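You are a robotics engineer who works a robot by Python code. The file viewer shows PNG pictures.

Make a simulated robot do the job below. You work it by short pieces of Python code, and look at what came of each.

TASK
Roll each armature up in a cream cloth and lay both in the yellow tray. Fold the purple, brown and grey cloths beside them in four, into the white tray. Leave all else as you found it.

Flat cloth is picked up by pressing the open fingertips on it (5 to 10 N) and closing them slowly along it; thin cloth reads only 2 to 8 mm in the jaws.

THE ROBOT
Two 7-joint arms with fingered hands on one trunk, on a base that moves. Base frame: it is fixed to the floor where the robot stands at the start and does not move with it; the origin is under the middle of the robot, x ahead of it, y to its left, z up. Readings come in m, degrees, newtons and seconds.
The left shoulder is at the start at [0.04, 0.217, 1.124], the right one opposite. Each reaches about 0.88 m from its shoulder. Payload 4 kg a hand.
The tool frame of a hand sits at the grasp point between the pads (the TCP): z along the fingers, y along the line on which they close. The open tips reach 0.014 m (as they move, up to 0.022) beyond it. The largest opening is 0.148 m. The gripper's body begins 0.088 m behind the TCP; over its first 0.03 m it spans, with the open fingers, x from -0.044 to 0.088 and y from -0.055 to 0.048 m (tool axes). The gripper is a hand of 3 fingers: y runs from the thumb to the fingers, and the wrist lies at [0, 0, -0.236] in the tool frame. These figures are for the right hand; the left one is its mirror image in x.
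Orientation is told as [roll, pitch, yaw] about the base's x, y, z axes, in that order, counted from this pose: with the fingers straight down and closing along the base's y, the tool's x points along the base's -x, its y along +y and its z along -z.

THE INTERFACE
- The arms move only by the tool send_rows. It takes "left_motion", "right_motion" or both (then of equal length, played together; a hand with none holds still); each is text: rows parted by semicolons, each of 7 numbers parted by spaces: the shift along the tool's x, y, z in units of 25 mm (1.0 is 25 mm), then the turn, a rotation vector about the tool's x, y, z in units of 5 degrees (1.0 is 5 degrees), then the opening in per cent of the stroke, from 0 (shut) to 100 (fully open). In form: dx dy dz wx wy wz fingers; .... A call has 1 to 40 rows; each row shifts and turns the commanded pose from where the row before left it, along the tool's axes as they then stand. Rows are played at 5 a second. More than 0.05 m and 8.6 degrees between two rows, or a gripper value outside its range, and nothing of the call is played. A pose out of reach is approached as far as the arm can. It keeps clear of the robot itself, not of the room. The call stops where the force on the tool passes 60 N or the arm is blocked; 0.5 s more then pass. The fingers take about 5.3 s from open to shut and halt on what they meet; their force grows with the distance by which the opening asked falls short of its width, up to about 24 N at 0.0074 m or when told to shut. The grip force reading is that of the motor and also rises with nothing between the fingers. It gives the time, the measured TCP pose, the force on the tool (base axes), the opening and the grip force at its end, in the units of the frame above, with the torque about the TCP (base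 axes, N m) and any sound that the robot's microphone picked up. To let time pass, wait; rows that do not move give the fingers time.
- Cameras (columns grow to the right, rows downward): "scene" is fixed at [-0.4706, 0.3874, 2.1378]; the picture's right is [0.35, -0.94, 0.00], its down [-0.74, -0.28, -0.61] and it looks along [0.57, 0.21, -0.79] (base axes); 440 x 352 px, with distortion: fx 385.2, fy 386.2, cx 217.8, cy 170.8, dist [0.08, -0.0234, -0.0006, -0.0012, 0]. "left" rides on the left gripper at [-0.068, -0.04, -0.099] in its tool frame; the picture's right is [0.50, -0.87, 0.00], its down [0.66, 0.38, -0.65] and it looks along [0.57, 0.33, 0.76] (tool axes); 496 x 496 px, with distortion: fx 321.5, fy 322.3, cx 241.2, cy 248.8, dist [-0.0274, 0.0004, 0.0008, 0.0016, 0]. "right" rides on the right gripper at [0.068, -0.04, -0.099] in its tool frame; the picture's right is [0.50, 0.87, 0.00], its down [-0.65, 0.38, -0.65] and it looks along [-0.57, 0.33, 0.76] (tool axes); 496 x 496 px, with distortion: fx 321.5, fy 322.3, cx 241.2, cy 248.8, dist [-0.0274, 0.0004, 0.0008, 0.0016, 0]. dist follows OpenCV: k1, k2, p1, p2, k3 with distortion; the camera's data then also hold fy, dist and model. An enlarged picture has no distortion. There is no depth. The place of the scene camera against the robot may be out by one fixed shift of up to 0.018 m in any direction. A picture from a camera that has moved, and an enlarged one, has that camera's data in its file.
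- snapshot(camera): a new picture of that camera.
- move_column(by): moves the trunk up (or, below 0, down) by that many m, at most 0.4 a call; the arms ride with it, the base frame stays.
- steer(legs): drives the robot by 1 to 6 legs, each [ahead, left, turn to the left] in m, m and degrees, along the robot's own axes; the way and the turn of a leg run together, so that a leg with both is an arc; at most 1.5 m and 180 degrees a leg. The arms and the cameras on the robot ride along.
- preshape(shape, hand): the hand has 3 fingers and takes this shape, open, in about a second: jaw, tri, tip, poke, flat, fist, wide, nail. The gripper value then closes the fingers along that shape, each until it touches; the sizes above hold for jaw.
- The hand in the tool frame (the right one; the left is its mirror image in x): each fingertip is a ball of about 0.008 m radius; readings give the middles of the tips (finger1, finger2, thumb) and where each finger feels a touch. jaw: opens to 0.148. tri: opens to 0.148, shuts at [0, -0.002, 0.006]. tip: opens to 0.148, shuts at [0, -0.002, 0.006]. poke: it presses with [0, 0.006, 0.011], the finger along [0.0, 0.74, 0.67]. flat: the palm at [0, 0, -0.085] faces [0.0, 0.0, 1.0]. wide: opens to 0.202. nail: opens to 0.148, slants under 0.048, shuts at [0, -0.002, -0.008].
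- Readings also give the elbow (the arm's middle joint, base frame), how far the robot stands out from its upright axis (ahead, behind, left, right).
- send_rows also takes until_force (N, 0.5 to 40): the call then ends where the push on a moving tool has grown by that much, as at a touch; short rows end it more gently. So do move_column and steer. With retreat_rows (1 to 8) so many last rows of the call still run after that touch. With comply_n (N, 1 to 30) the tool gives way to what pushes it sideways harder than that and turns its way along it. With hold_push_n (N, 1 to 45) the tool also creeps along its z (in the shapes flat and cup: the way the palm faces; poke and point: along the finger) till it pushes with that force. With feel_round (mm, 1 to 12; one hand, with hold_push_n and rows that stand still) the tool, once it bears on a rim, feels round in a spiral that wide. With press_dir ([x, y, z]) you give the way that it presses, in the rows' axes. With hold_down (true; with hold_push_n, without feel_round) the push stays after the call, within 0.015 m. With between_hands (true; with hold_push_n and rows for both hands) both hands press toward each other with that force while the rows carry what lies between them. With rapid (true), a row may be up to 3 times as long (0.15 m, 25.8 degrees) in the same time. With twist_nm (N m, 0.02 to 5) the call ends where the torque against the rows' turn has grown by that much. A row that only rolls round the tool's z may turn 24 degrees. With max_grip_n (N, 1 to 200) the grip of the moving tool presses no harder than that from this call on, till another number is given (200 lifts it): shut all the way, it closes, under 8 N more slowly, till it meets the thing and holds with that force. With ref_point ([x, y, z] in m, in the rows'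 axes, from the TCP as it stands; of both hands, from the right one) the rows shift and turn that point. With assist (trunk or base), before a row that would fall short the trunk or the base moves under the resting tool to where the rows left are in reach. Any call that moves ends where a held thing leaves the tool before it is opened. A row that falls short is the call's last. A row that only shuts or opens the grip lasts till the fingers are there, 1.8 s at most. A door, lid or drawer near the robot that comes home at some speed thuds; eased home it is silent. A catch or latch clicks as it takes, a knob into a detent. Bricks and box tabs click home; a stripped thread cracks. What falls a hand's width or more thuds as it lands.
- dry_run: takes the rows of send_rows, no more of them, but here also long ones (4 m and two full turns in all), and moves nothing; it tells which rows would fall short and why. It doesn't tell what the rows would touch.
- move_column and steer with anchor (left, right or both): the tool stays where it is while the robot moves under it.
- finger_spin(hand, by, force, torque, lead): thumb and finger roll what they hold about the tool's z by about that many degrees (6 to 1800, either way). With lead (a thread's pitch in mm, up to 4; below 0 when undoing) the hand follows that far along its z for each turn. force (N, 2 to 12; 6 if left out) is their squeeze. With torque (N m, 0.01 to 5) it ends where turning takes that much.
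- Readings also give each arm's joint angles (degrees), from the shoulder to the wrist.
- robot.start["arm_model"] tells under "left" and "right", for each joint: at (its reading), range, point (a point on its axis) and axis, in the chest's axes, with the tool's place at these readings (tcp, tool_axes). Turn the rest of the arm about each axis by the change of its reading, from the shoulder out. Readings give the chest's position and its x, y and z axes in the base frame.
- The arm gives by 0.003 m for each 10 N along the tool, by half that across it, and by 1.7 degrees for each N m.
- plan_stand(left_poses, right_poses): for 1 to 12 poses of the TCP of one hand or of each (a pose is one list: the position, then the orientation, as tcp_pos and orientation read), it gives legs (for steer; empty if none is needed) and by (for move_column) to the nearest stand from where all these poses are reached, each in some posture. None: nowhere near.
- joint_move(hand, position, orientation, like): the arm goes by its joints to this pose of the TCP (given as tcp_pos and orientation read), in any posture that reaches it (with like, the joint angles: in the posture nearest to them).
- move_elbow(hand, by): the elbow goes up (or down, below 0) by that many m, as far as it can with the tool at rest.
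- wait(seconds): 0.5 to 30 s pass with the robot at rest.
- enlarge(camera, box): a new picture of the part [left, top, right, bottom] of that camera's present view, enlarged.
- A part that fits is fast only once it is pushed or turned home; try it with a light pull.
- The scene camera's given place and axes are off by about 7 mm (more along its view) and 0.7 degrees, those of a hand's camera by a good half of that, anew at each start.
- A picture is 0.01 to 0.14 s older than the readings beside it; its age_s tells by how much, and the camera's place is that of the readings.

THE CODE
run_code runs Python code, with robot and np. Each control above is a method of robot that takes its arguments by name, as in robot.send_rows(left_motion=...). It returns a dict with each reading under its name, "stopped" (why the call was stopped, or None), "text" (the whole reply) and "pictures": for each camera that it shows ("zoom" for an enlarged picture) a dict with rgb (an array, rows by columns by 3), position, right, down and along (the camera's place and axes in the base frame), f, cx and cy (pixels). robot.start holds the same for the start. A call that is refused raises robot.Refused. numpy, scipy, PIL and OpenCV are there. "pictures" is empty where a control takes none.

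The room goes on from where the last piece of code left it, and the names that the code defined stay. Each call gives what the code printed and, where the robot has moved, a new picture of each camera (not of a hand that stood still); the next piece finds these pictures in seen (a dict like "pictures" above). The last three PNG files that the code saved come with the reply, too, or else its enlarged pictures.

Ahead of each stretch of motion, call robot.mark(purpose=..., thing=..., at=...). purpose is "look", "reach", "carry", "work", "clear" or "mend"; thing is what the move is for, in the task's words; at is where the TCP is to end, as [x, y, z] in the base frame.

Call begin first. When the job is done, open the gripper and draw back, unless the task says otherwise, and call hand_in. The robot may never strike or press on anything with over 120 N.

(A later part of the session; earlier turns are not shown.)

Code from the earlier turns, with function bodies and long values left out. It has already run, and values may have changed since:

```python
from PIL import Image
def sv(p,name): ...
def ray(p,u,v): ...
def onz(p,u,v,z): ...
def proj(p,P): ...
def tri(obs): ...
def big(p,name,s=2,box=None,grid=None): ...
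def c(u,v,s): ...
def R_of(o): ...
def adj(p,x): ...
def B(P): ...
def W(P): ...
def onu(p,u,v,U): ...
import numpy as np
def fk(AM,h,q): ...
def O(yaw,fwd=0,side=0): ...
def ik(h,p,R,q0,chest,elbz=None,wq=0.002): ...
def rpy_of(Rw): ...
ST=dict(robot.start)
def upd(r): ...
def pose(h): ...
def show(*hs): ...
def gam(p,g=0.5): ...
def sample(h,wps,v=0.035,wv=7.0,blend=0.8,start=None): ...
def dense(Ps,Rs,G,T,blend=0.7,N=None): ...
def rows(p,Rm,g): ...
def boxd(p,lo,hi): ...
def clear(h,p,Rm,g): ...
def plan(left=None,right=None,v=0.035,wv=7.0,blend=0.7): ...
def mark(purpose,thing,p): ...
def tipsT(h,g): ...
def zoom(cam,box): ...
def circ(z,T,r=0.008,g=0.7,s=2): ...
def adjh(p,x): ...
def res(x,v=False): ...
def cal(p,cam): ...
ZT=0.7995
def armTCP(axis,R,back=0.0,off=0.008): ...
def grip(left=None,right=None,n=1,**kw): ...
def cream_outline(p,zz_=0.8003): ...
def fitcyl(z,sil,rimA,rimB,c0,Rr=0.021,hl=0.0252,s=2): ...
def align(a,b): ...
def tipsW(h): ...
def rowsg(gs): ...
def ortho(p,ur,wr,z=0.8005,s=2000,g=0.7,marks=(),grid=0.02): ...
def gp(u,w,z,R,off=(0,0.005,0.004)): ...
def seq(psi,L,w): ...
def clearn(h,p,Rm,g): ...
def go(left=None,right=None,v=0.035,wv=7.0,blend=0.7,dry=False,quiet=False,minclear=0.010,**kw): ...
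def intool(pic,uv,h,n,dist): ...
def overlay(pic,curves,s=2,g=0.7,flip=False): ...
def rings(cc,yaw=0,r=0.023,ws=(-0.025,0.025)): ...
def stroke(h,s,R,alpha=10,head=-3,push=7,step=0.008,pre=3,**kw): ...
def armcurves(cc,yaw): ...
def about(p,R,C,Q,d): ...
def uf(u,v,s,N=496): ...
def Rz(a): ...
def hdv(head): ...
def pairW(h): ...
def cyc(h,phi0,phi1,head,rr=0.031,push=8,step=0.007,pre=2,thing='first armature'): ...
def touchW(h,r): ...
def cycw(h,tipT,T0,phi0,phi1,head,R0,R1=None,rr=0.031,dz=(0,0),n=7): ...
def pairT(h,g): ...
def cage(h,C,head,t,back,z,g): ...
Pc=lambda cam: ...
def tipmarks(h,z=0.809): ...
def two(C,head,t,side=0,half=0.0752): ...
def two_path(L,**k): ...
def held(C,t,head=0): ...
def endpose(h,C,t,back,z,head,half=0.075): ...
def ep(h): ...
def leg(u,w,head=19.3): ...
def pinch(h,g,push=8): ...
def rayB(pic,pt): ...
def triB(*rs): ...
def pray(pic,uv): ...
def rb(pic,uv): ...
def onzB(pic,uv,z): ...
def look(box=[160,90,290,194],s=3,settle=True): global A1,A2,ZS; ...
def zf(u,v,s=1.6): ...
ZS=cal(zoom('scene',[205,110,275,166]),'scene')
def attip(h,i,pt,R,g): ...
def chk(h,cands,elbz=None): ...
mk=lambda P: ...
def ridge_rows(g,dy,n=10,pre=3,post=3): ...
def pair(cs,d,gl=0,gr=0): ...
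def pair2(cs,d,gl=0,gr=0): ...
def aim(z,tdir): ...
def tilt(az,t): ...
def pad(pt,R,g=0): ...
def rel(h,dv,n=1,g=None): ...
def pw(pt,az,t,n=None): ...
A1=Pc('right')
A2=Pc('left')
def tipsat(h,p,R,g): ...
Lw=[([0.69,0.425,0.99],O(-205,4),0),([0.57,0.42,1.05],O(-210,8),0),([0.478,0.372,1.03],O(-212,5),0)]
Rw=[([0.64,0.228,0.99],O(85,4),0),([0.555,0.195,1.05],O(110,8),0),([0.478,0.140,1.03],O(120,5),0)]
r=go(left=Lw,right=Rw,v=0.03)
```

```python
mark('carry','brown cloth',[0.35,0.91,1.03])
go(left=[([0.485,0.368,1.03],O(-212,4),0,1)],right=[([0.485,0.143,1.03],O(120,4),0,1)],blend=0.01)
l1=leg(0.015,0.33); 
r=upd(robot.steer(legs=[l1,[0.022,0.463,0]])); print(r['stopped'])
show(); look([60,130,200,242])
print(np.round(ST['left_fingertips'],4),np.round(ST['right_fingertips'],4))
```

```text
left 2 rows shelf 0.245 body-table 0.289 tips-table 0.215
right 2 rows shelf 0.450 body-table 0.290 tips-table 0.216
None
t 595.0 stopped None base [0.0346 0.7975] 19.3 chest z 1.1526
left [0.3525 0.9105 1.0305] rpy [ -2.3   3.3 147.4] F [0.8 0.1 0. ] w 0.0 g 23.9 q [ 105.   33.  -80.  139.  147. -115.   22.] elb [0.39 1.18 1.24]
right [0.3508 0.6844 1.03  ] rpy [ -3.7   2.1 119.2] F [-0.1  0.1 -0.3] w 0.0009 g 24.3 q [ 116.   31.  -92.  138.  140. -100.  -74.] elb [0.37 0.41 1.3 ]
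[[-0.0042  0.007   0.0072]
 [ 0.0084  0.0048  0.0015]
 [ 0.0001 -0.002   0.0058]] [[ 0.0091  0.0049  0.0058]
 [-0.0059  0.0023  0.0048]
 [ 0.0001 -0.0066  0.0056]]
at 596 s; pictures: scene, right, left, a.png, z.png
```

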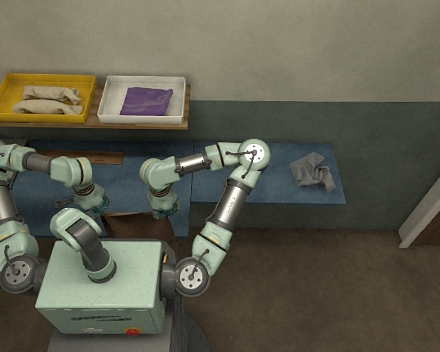

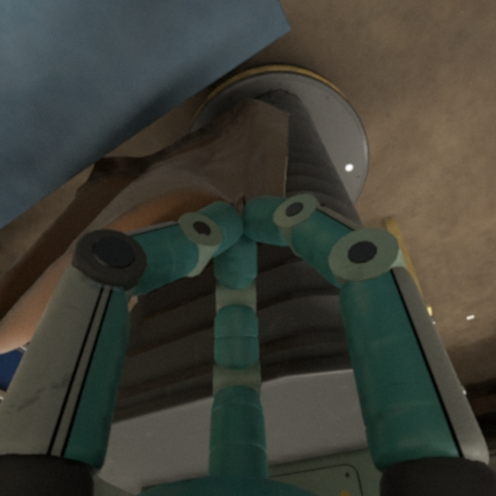

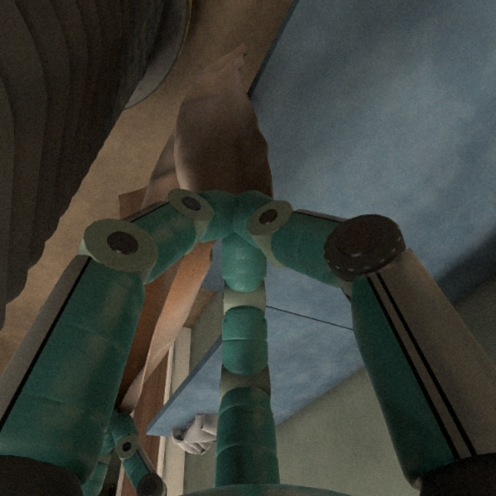

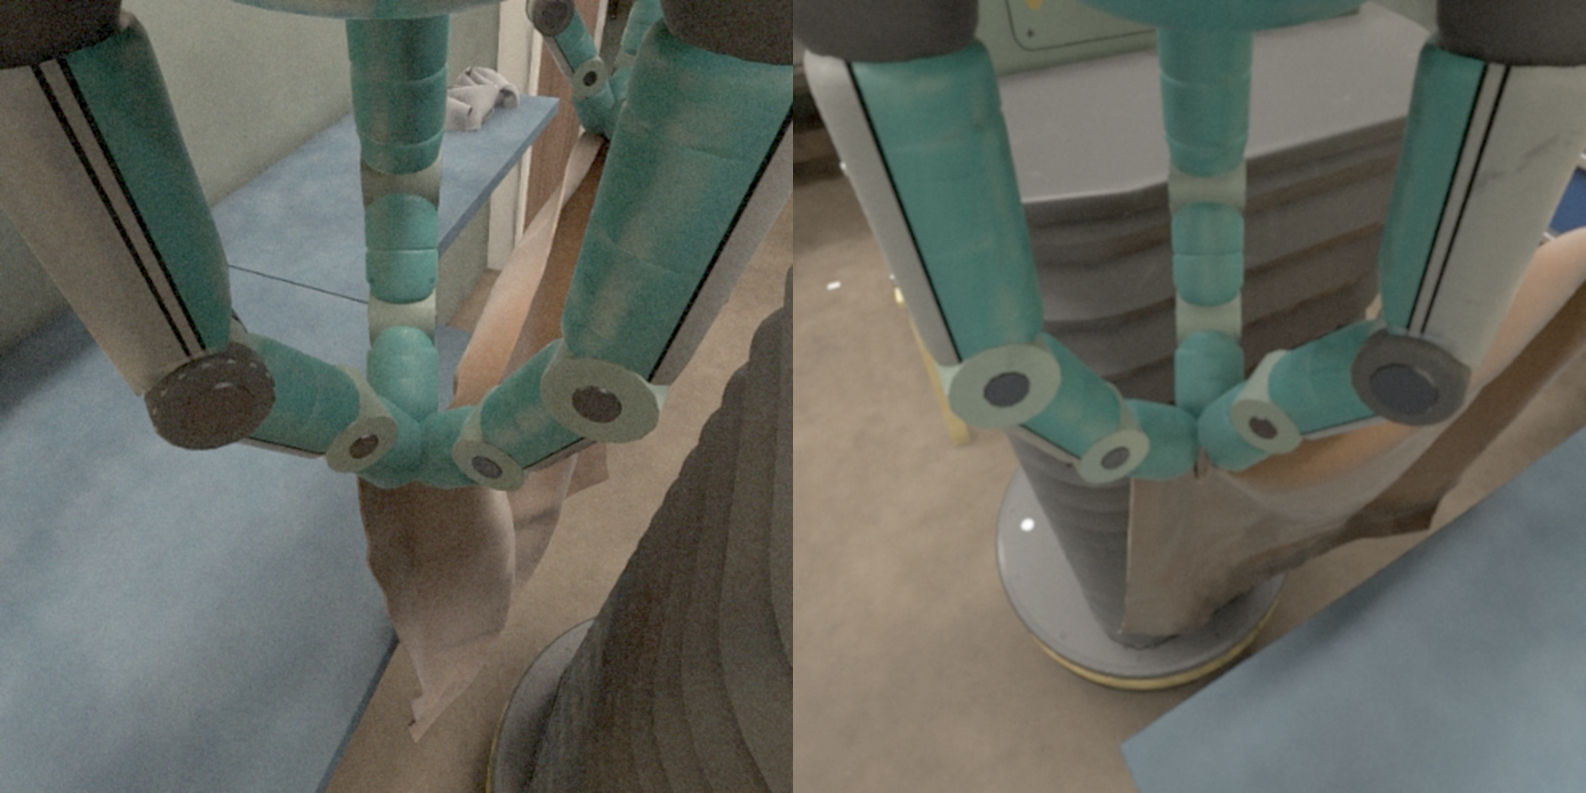

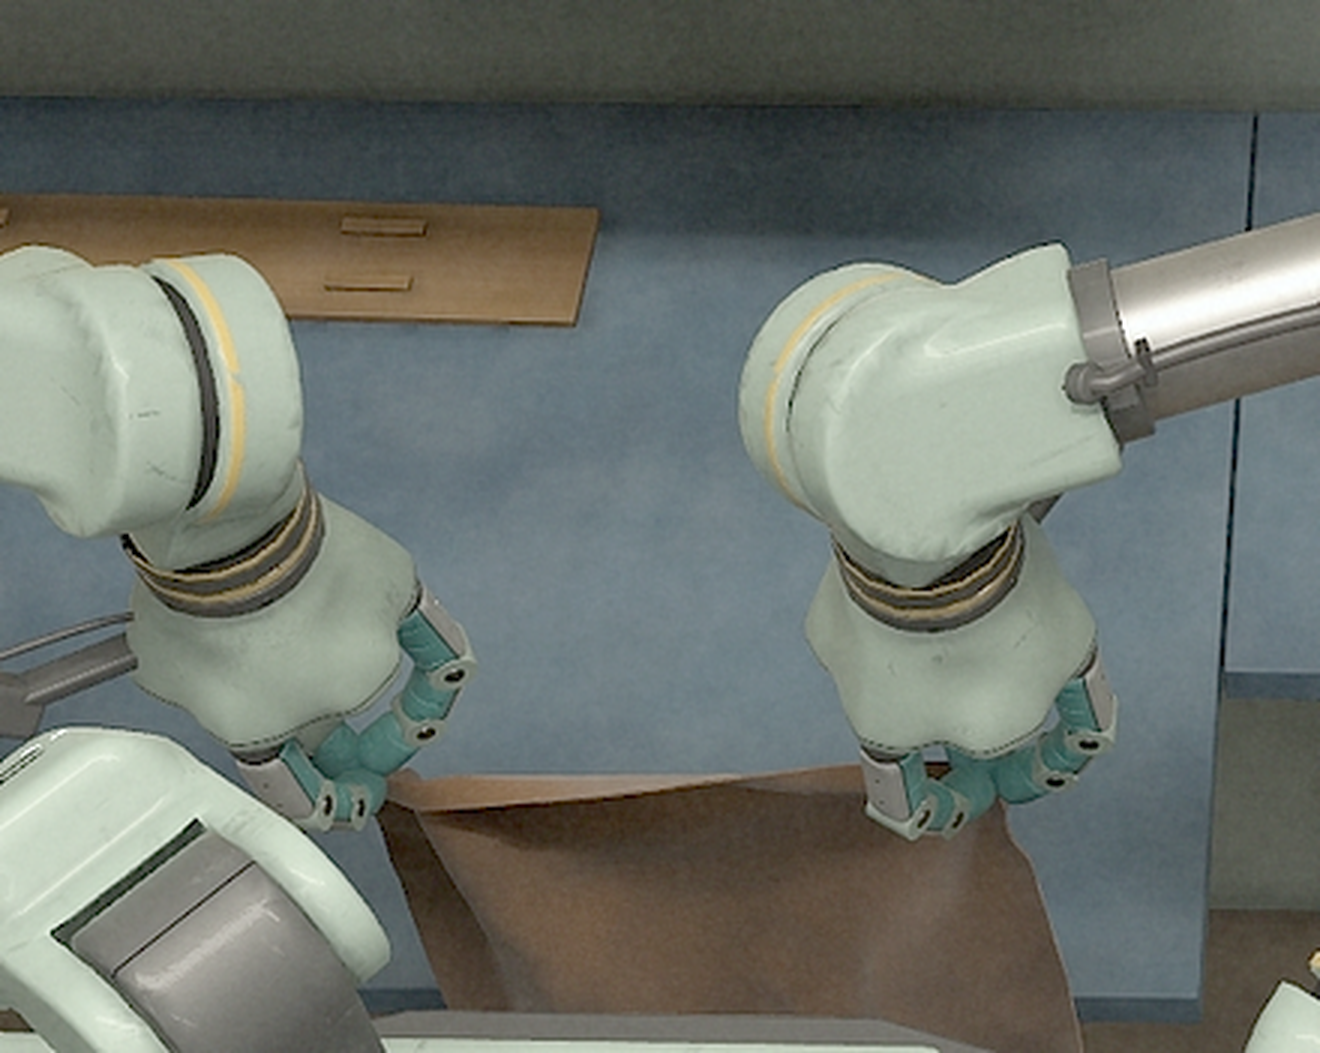

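```python
print('RB',*triB(rb(A1,zf(1125,635)),rb(A2,uf(608,481,1.6))))
print('LB',*triB(rb(A1,zf(1433,530)),rb(A2,uf(415,741,1.6))))
ZL=cal(zoom('left',[110,30,310,230]),'left'); ZR=cal(zoom('right',[0,60,310,370]),'right')
Image.fromarray(np.hstack([overlay(ZL,[],1.6,0.4,True),overlay(ZR,[],1.6,0.4,True)])).save('a.png')
```

```text
RB [0.2997 0.6522 0.6788] [0.0104, 0.0104]
LB [0.3694 0.9322 0.6943] [0.008, 0.008]
at 598 s; pictures: a.png
```

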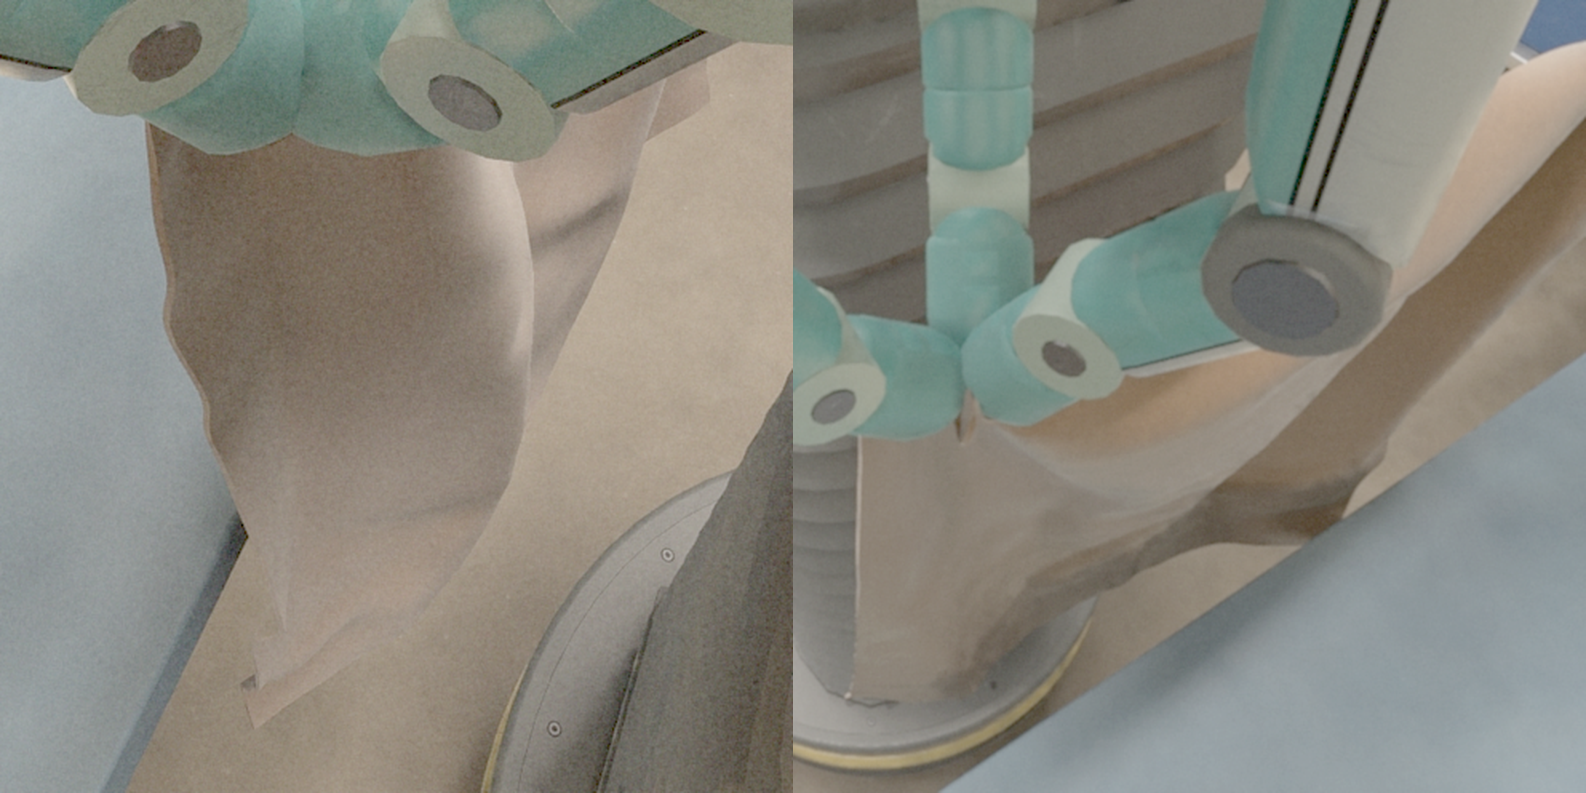

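```python
def two(cs,d,pl,pr,wc=0.803,sd=6,g=0):
    L=[];R=[]
    for cc in cs:
        u,H,f=cc[:3]
        L.append(([u,wc+d/2,ZT+H],O(pl,f,-sd),g)+tuple(cc[3:])); R.append(([u,wc-d/2,ZT+H],O(pr,f,sd),g)+tuple(cc[3:]))
    return L,R
L,R=two([(0.41,0.17,10),(0.54,0.125,25),(0.72,0.085,37)],0.227,-212,120)
chk('left',[x[:2] for x in L]); chk('right',[x[:2] for x in R])
mark('work','brown cloth',L[-1][0])
r=go(left=L,right=R,v=0.025)
print([r[k] for k in r if 'reach' in k])
show(); look([80,145,220,257])
Image.fromarray(ortho(ZS,(0.36,0.80),(0.58,1.02),s=2200,g=0.6)).save('o.png')
```

```text
left [0.41  0.917 0.97 ] q [  88.   40.  -77.  137.  126. -116.   14.] err 0.000 elb [0.38 1.22 1.15]
left [0.54  0.917 0.924] q [  75.   38.  -74.  122.   96. -112.   -4.] err 0.000 elb [0.38 1.21 1.08]
left [0.72  0.917 0.884] q [ 71.  28. -74.  86.  69. -84. -36.] err 0.000 elb [0.4  1.15 1.06]
right [0.41 0.69 0.97] q [101.  35. -92. 135. 119. -99. -79.] err 0.000 elb [0.38 0.39 1.21]
right [0.54  0.69  0.924] q [ 90.  34. -93. 121.  93. -97. -90.] err 0.000 elb [0.39 0.39 1.15]
right [0.72  0.69  0.884] q [  82.   25.  -93.   85.   72.  -74. -118.] err 0.000 elb [0.41 0.45 1.11]
left 19 rows shelf 0.029 body-table 0.118 tips-table 0.067
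right 19 rows shelf 0.029 body-table 0.121 tips-table 0.069
[]
t 603.0 stopped None base [0.0347 0.7977] 19.3 chest z 1.1517
left [0.7204 0.9182 0.8837] rpy [-15.8  34.4 145.1] F [2.4 1.3 1.4] w 0.0 g 24.4 q [ 65.  26. -62.  88.  67. -92. -39.] elb [0.39 1.14 1.02]
right [0.7198 0.6917 0.8848] rpy [-35.6  12.3 114.3] F [-0.4 -0.4 -1.8] w 0.0009 g 24.3 q [  79.   26.  -86.   87.   70.  -80. -118.] elb [0.41 0.44 1.09]
at 603 s; pictures: scene, right, left, a.png, z.png, o.png
```

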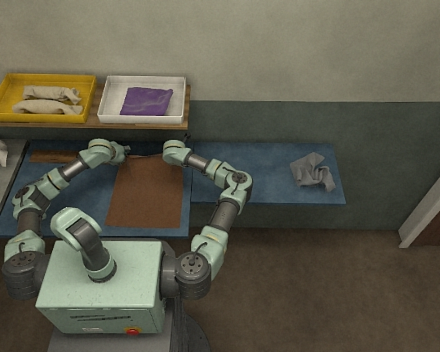

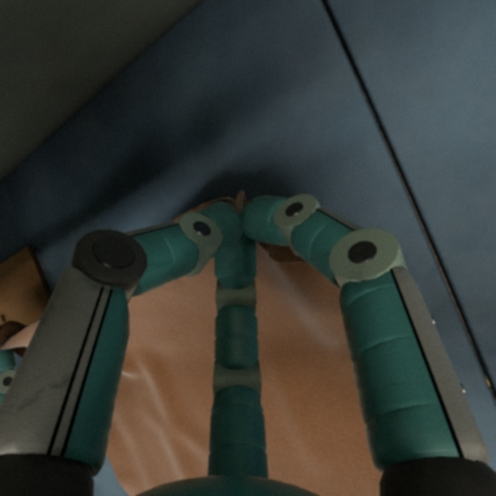

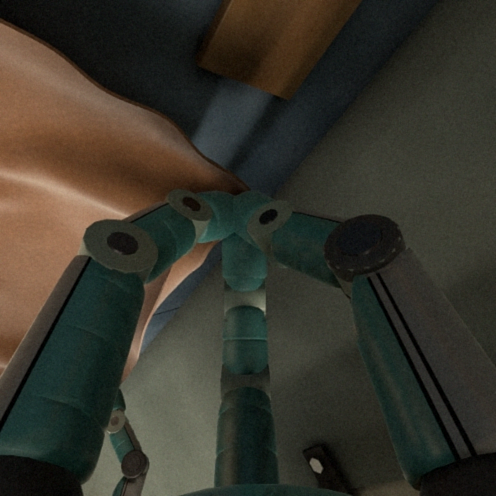

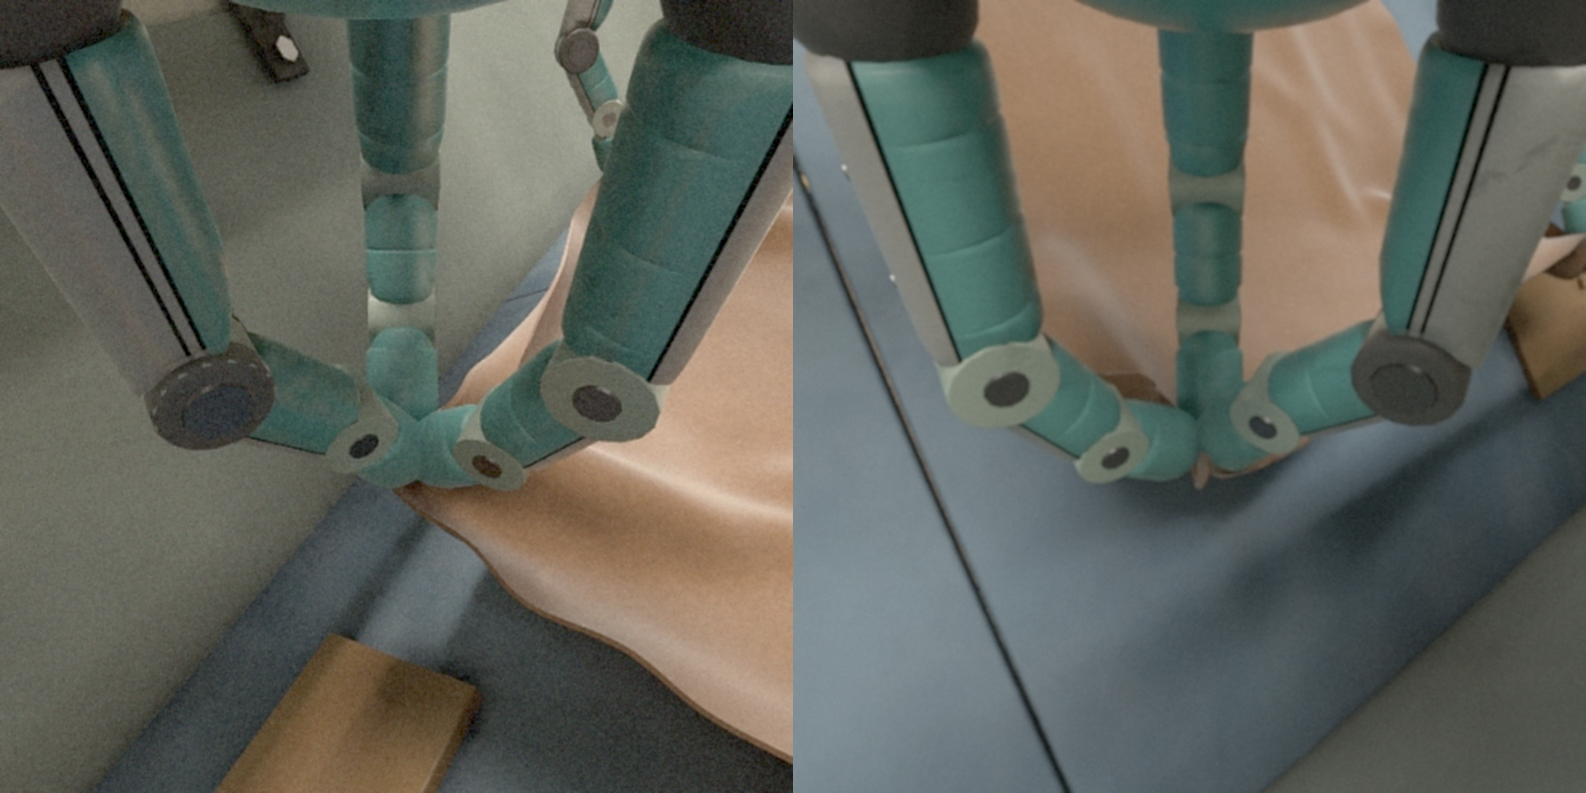

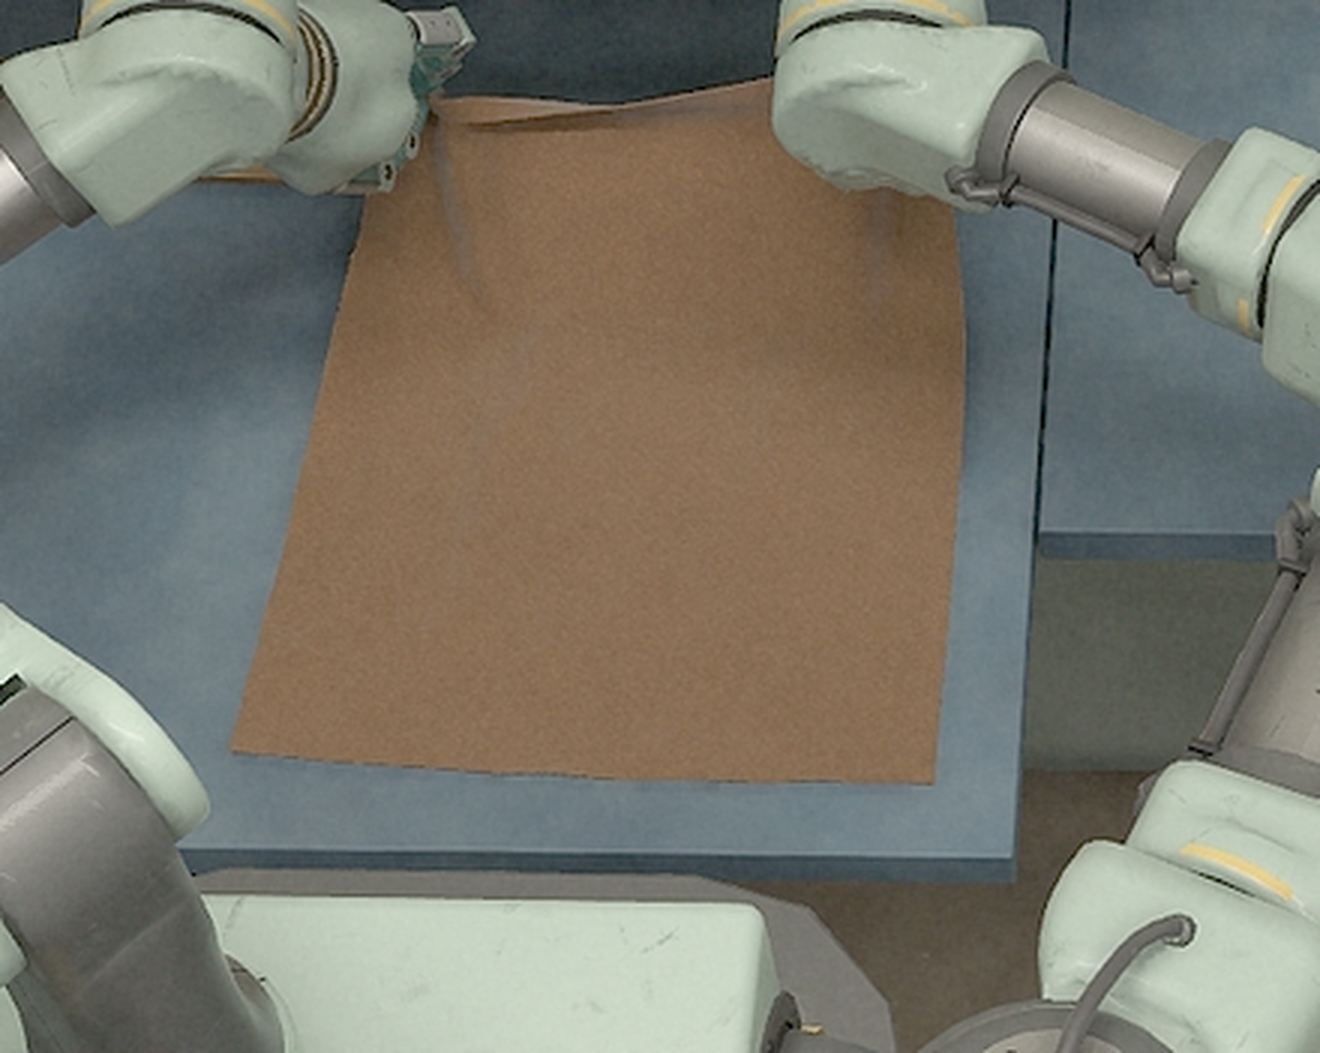

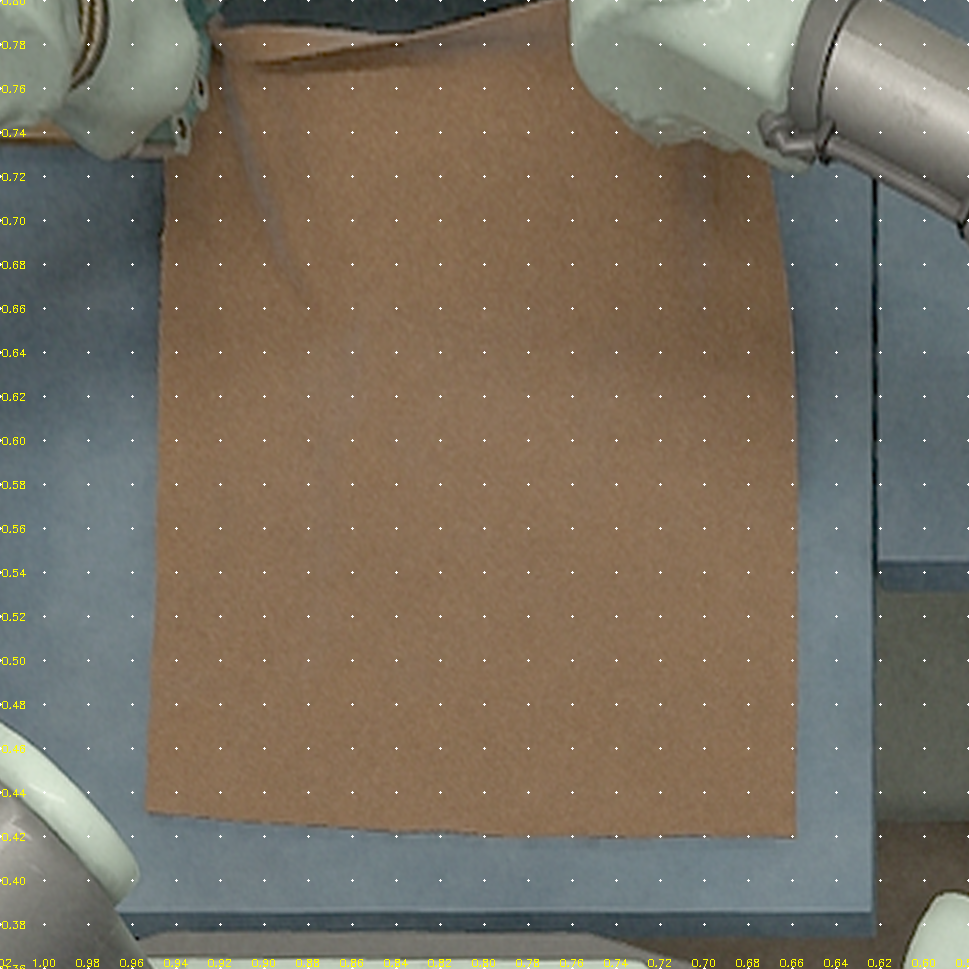

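```python
L,R=two([(0.665,0.12,35),(0.58,0.13,36),(0.50,0.085,40),(0.460,0.038,42)],0.228,-212,120,wc=0.806)
for i,du in enumerate([0.0,0.003,0.006,0.007]):
    L[i][0][0]+=du; R[i][0][0]-=du*0.5
mark('work','brown cloth',L[-1][0])
r=go(left=L,right=R,v=0.022)
print([r[k] for k in r if 'reach' in k])
show(); look([80,145,220,257])
Image.fromarray(ortho(ZS,(0.36,0.72),(0.58,1.02),s=2500,g=0.6)).save('o.png')
```

```text
left 17 rows shelf 0.029 body-table 0.063 tips-table 0.020
right 17 rows shelf 0.029 body-table 0.068 tips-table 0.021
[]
t 606.8 stopped None base [0.0347 0.7976] 19.3 chest z 1.1527
left [0.4668 0.9201 0.8375] rpy [-19.6  38.1 143.5] F [3.  0.8 1.1] w 0.0 g 23.7 q [  50.   38.  -79.  142.   59. -126.   12.] elb [0.31 1.21 0.96]
right [0.4564 0.6928 0.8378] rpy [-40.5  13.7 112.5] F [-0.5 -0.  -1.2] w 0.0009 g 23.8 q [  70.   32. -104.  142.   62. -124.  -55.] elb [0.38 0.41 1.03]
at 607 s; pictures: scene, right, left, a.png, z.png, o.png
```

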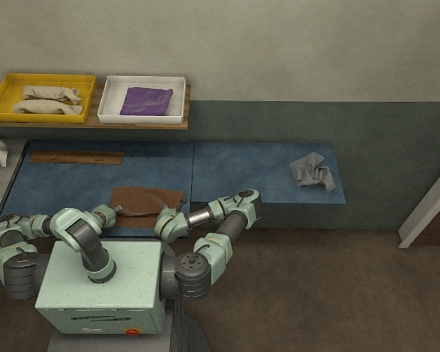

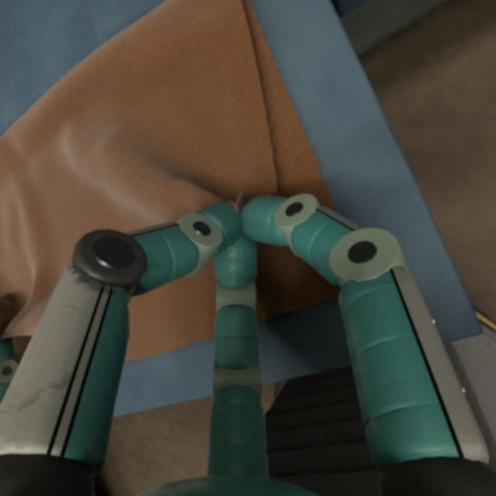

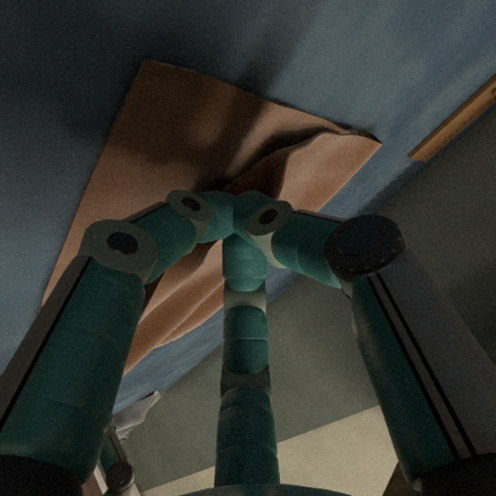

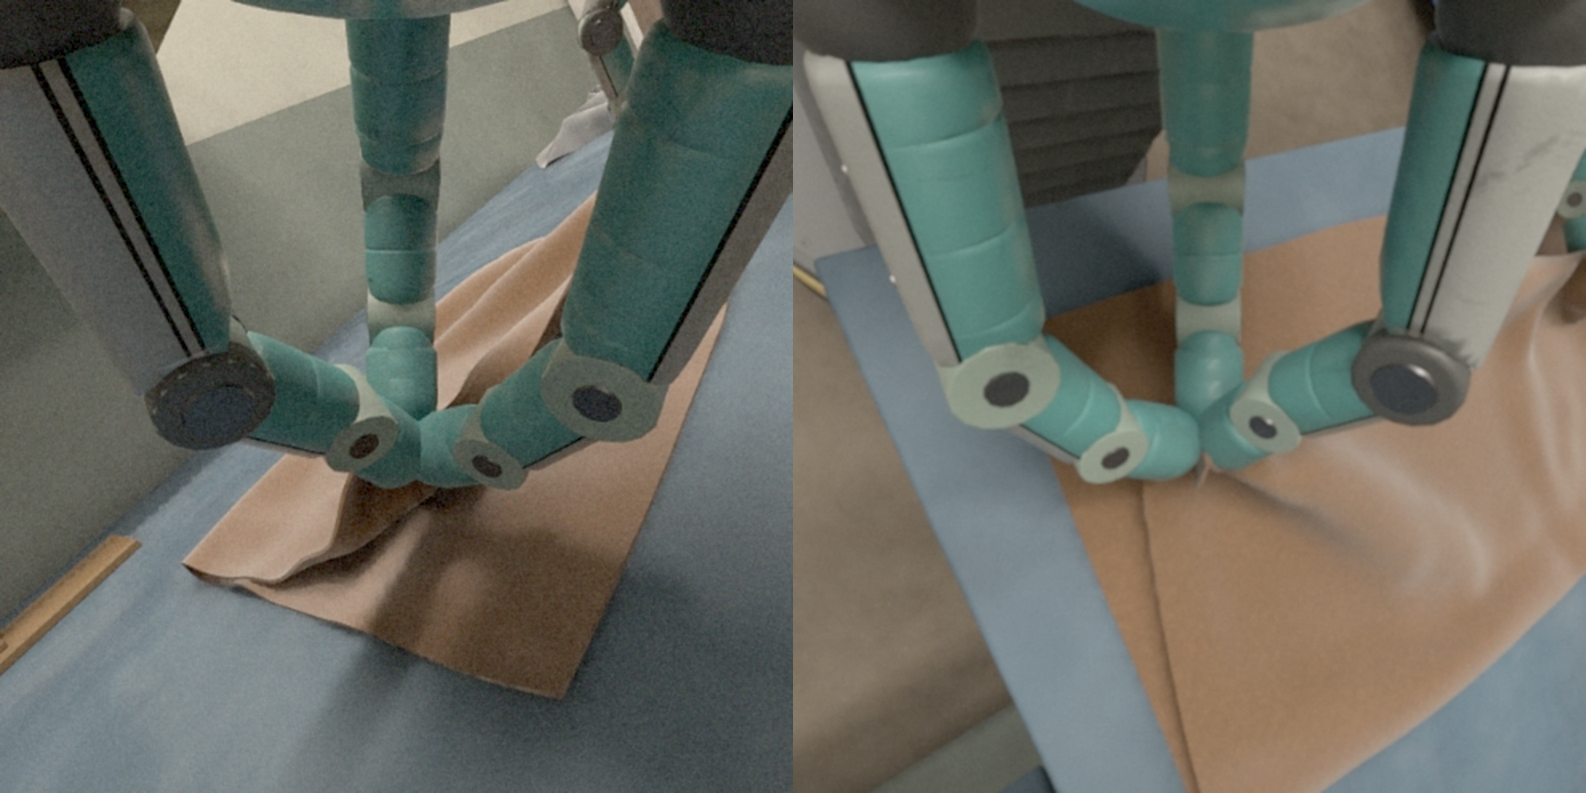

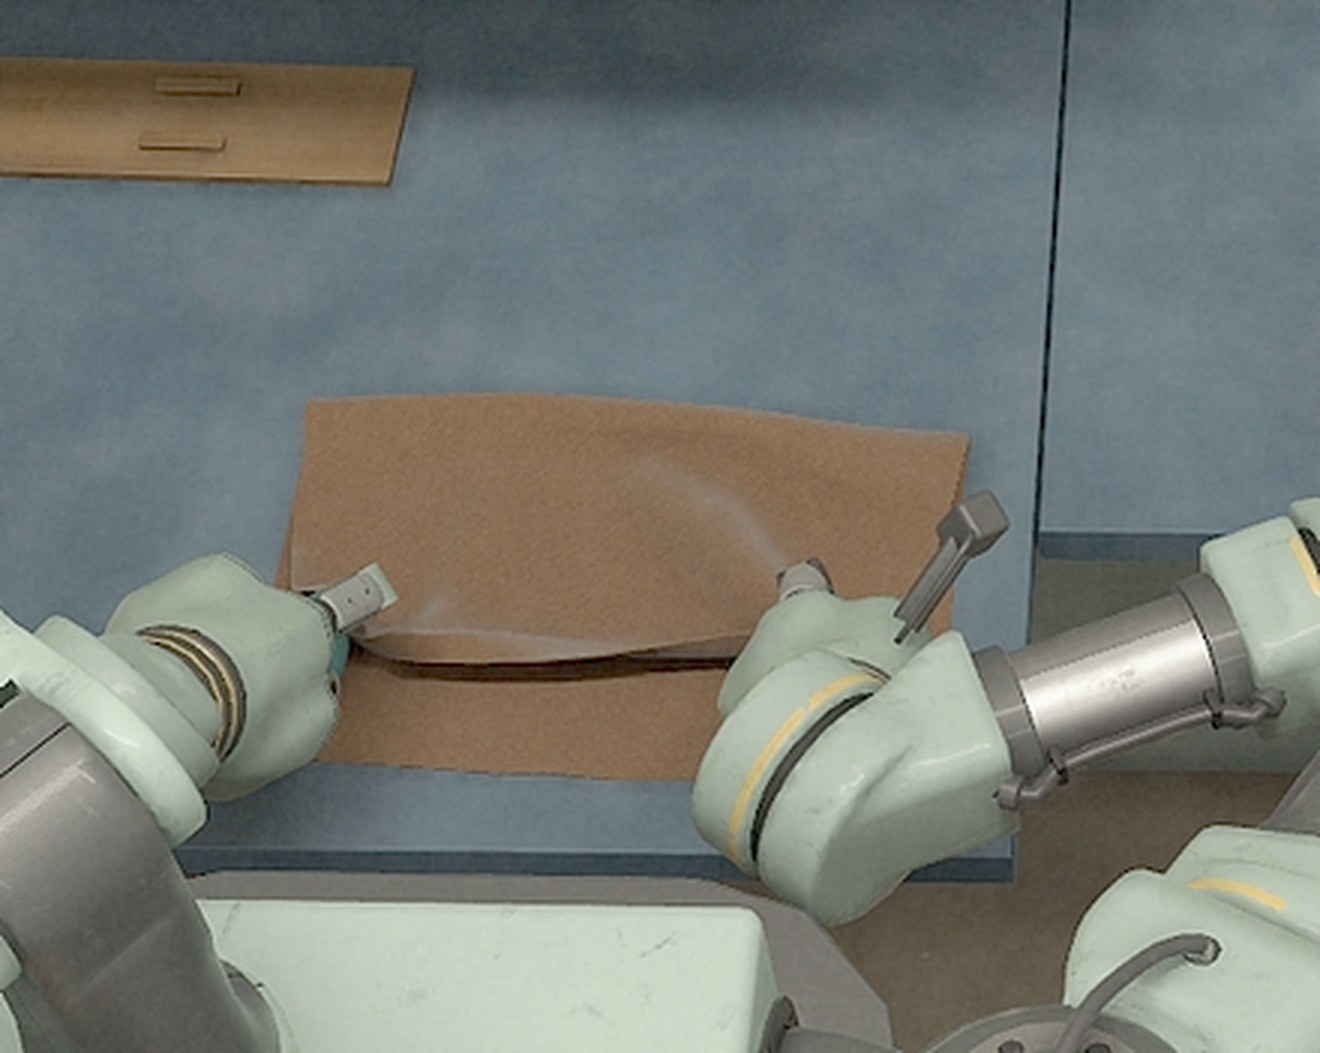

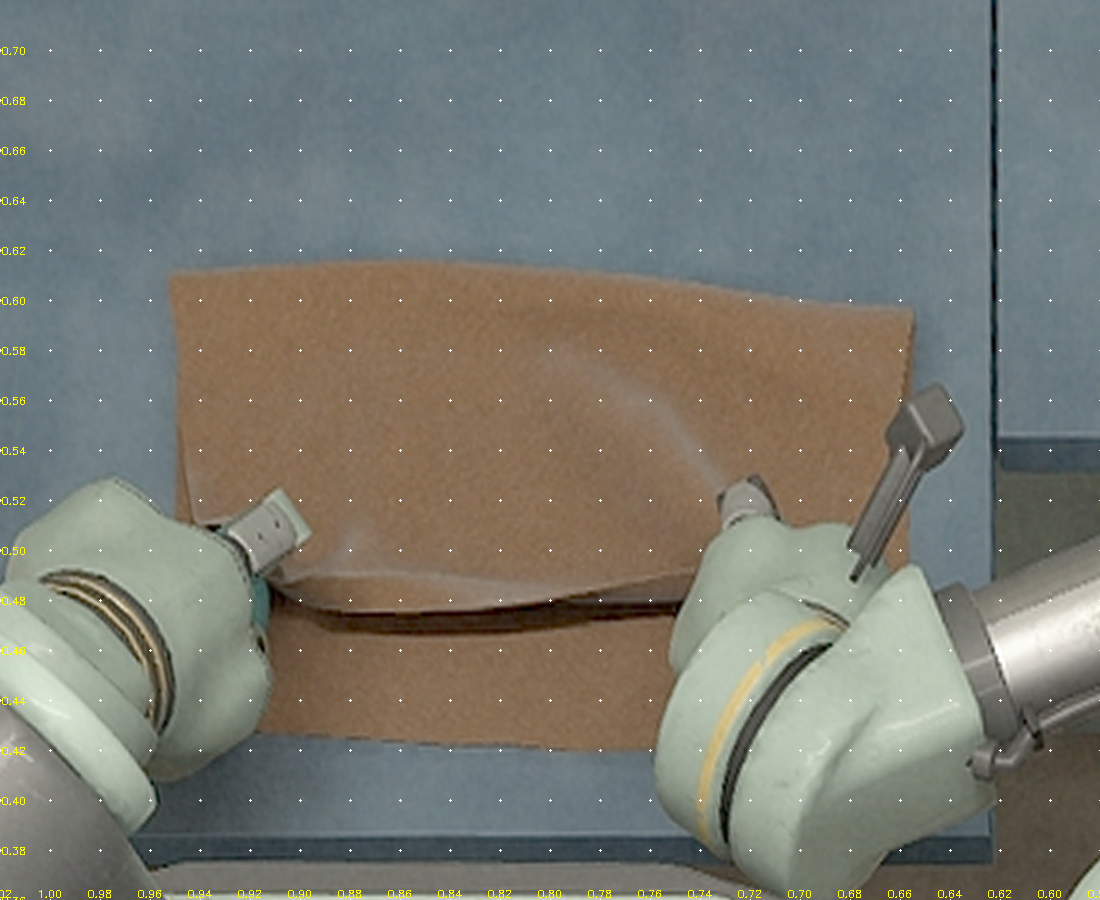

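```python
def LR(uL,wL,uR,wR,H,f,g,n=None,pl=-212,pr=120,sd=6):
    t=(n,) if n else ()
    return ([uL,wL,ZT+H],O(pl,f,-sd),g)+t,([uR,wR,ZT+H],O(pr,f,sd),g)+t
mark('work','brown cloth',[0.461,0.921,ZT+0.03])
a=LR(0.461,0.921,0.452,0.692,0.030,38,0,2)
go(left=[a[0]],right=[a[1]],blend=0.3)
mark('clear','brown cloth',[0.47,0.94,ZT+0.10])
S=[LR(0.459,0.922,0.450,0.691,0.034,36,0.026,5),LR(0.448,0.945,0.440,0.668,0.040,30,0.032,3),LR(0.455,0.945,0.45,0.668,0.10,18,0.045,3)]
r=go(left=[s[0] for s in S],right=[s[1] for s in S],blend=0.5)
print([r[k] for k in r if 'reach' in k])
show(); look([80,145,220,257])
Image.fromarray(ortho(ZS,(0.36,0.72),(0.58,1.02),s=2500,g=0.6)).save('o.png')
```

```text
left 3 rows shelf 0.269 body-table 0.061 tips-table 0.012
right 3 rows shelf 0.245 body-table 0.065 tips-table 0.013
left 13 rows shelf 0.197 body-table 0.061 tips-table 0.009
right 13 rows shelf 0.173 body-table 0.066 tips-table 0.012
[]
t 611.2 stopped None base [0.0347 0.7976] 19.3 chest z 1.1521
left [0.4543 0.9448 0.8995] rpy [ -4.4  18.7 148.6] F [1.7 0.7 1.2] w 0.0445 g 0.1 q [  70.   44.  -72.  137.  105. -120.    7.] elb [0.35 1.24 1.06]
right [0.4497 0.6674 0.899 ] rpy [-18.7   3.3 118.7] F [-0.1 -0.7 -1.6] w 0.0446 g 0.0 q [  88.   40.  -94.  136.   97. -100.  -80.] elb [0.37 0.36 1.14]
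at 611 s; pictures: scene, right, left, a.png, z.png, o.png
```

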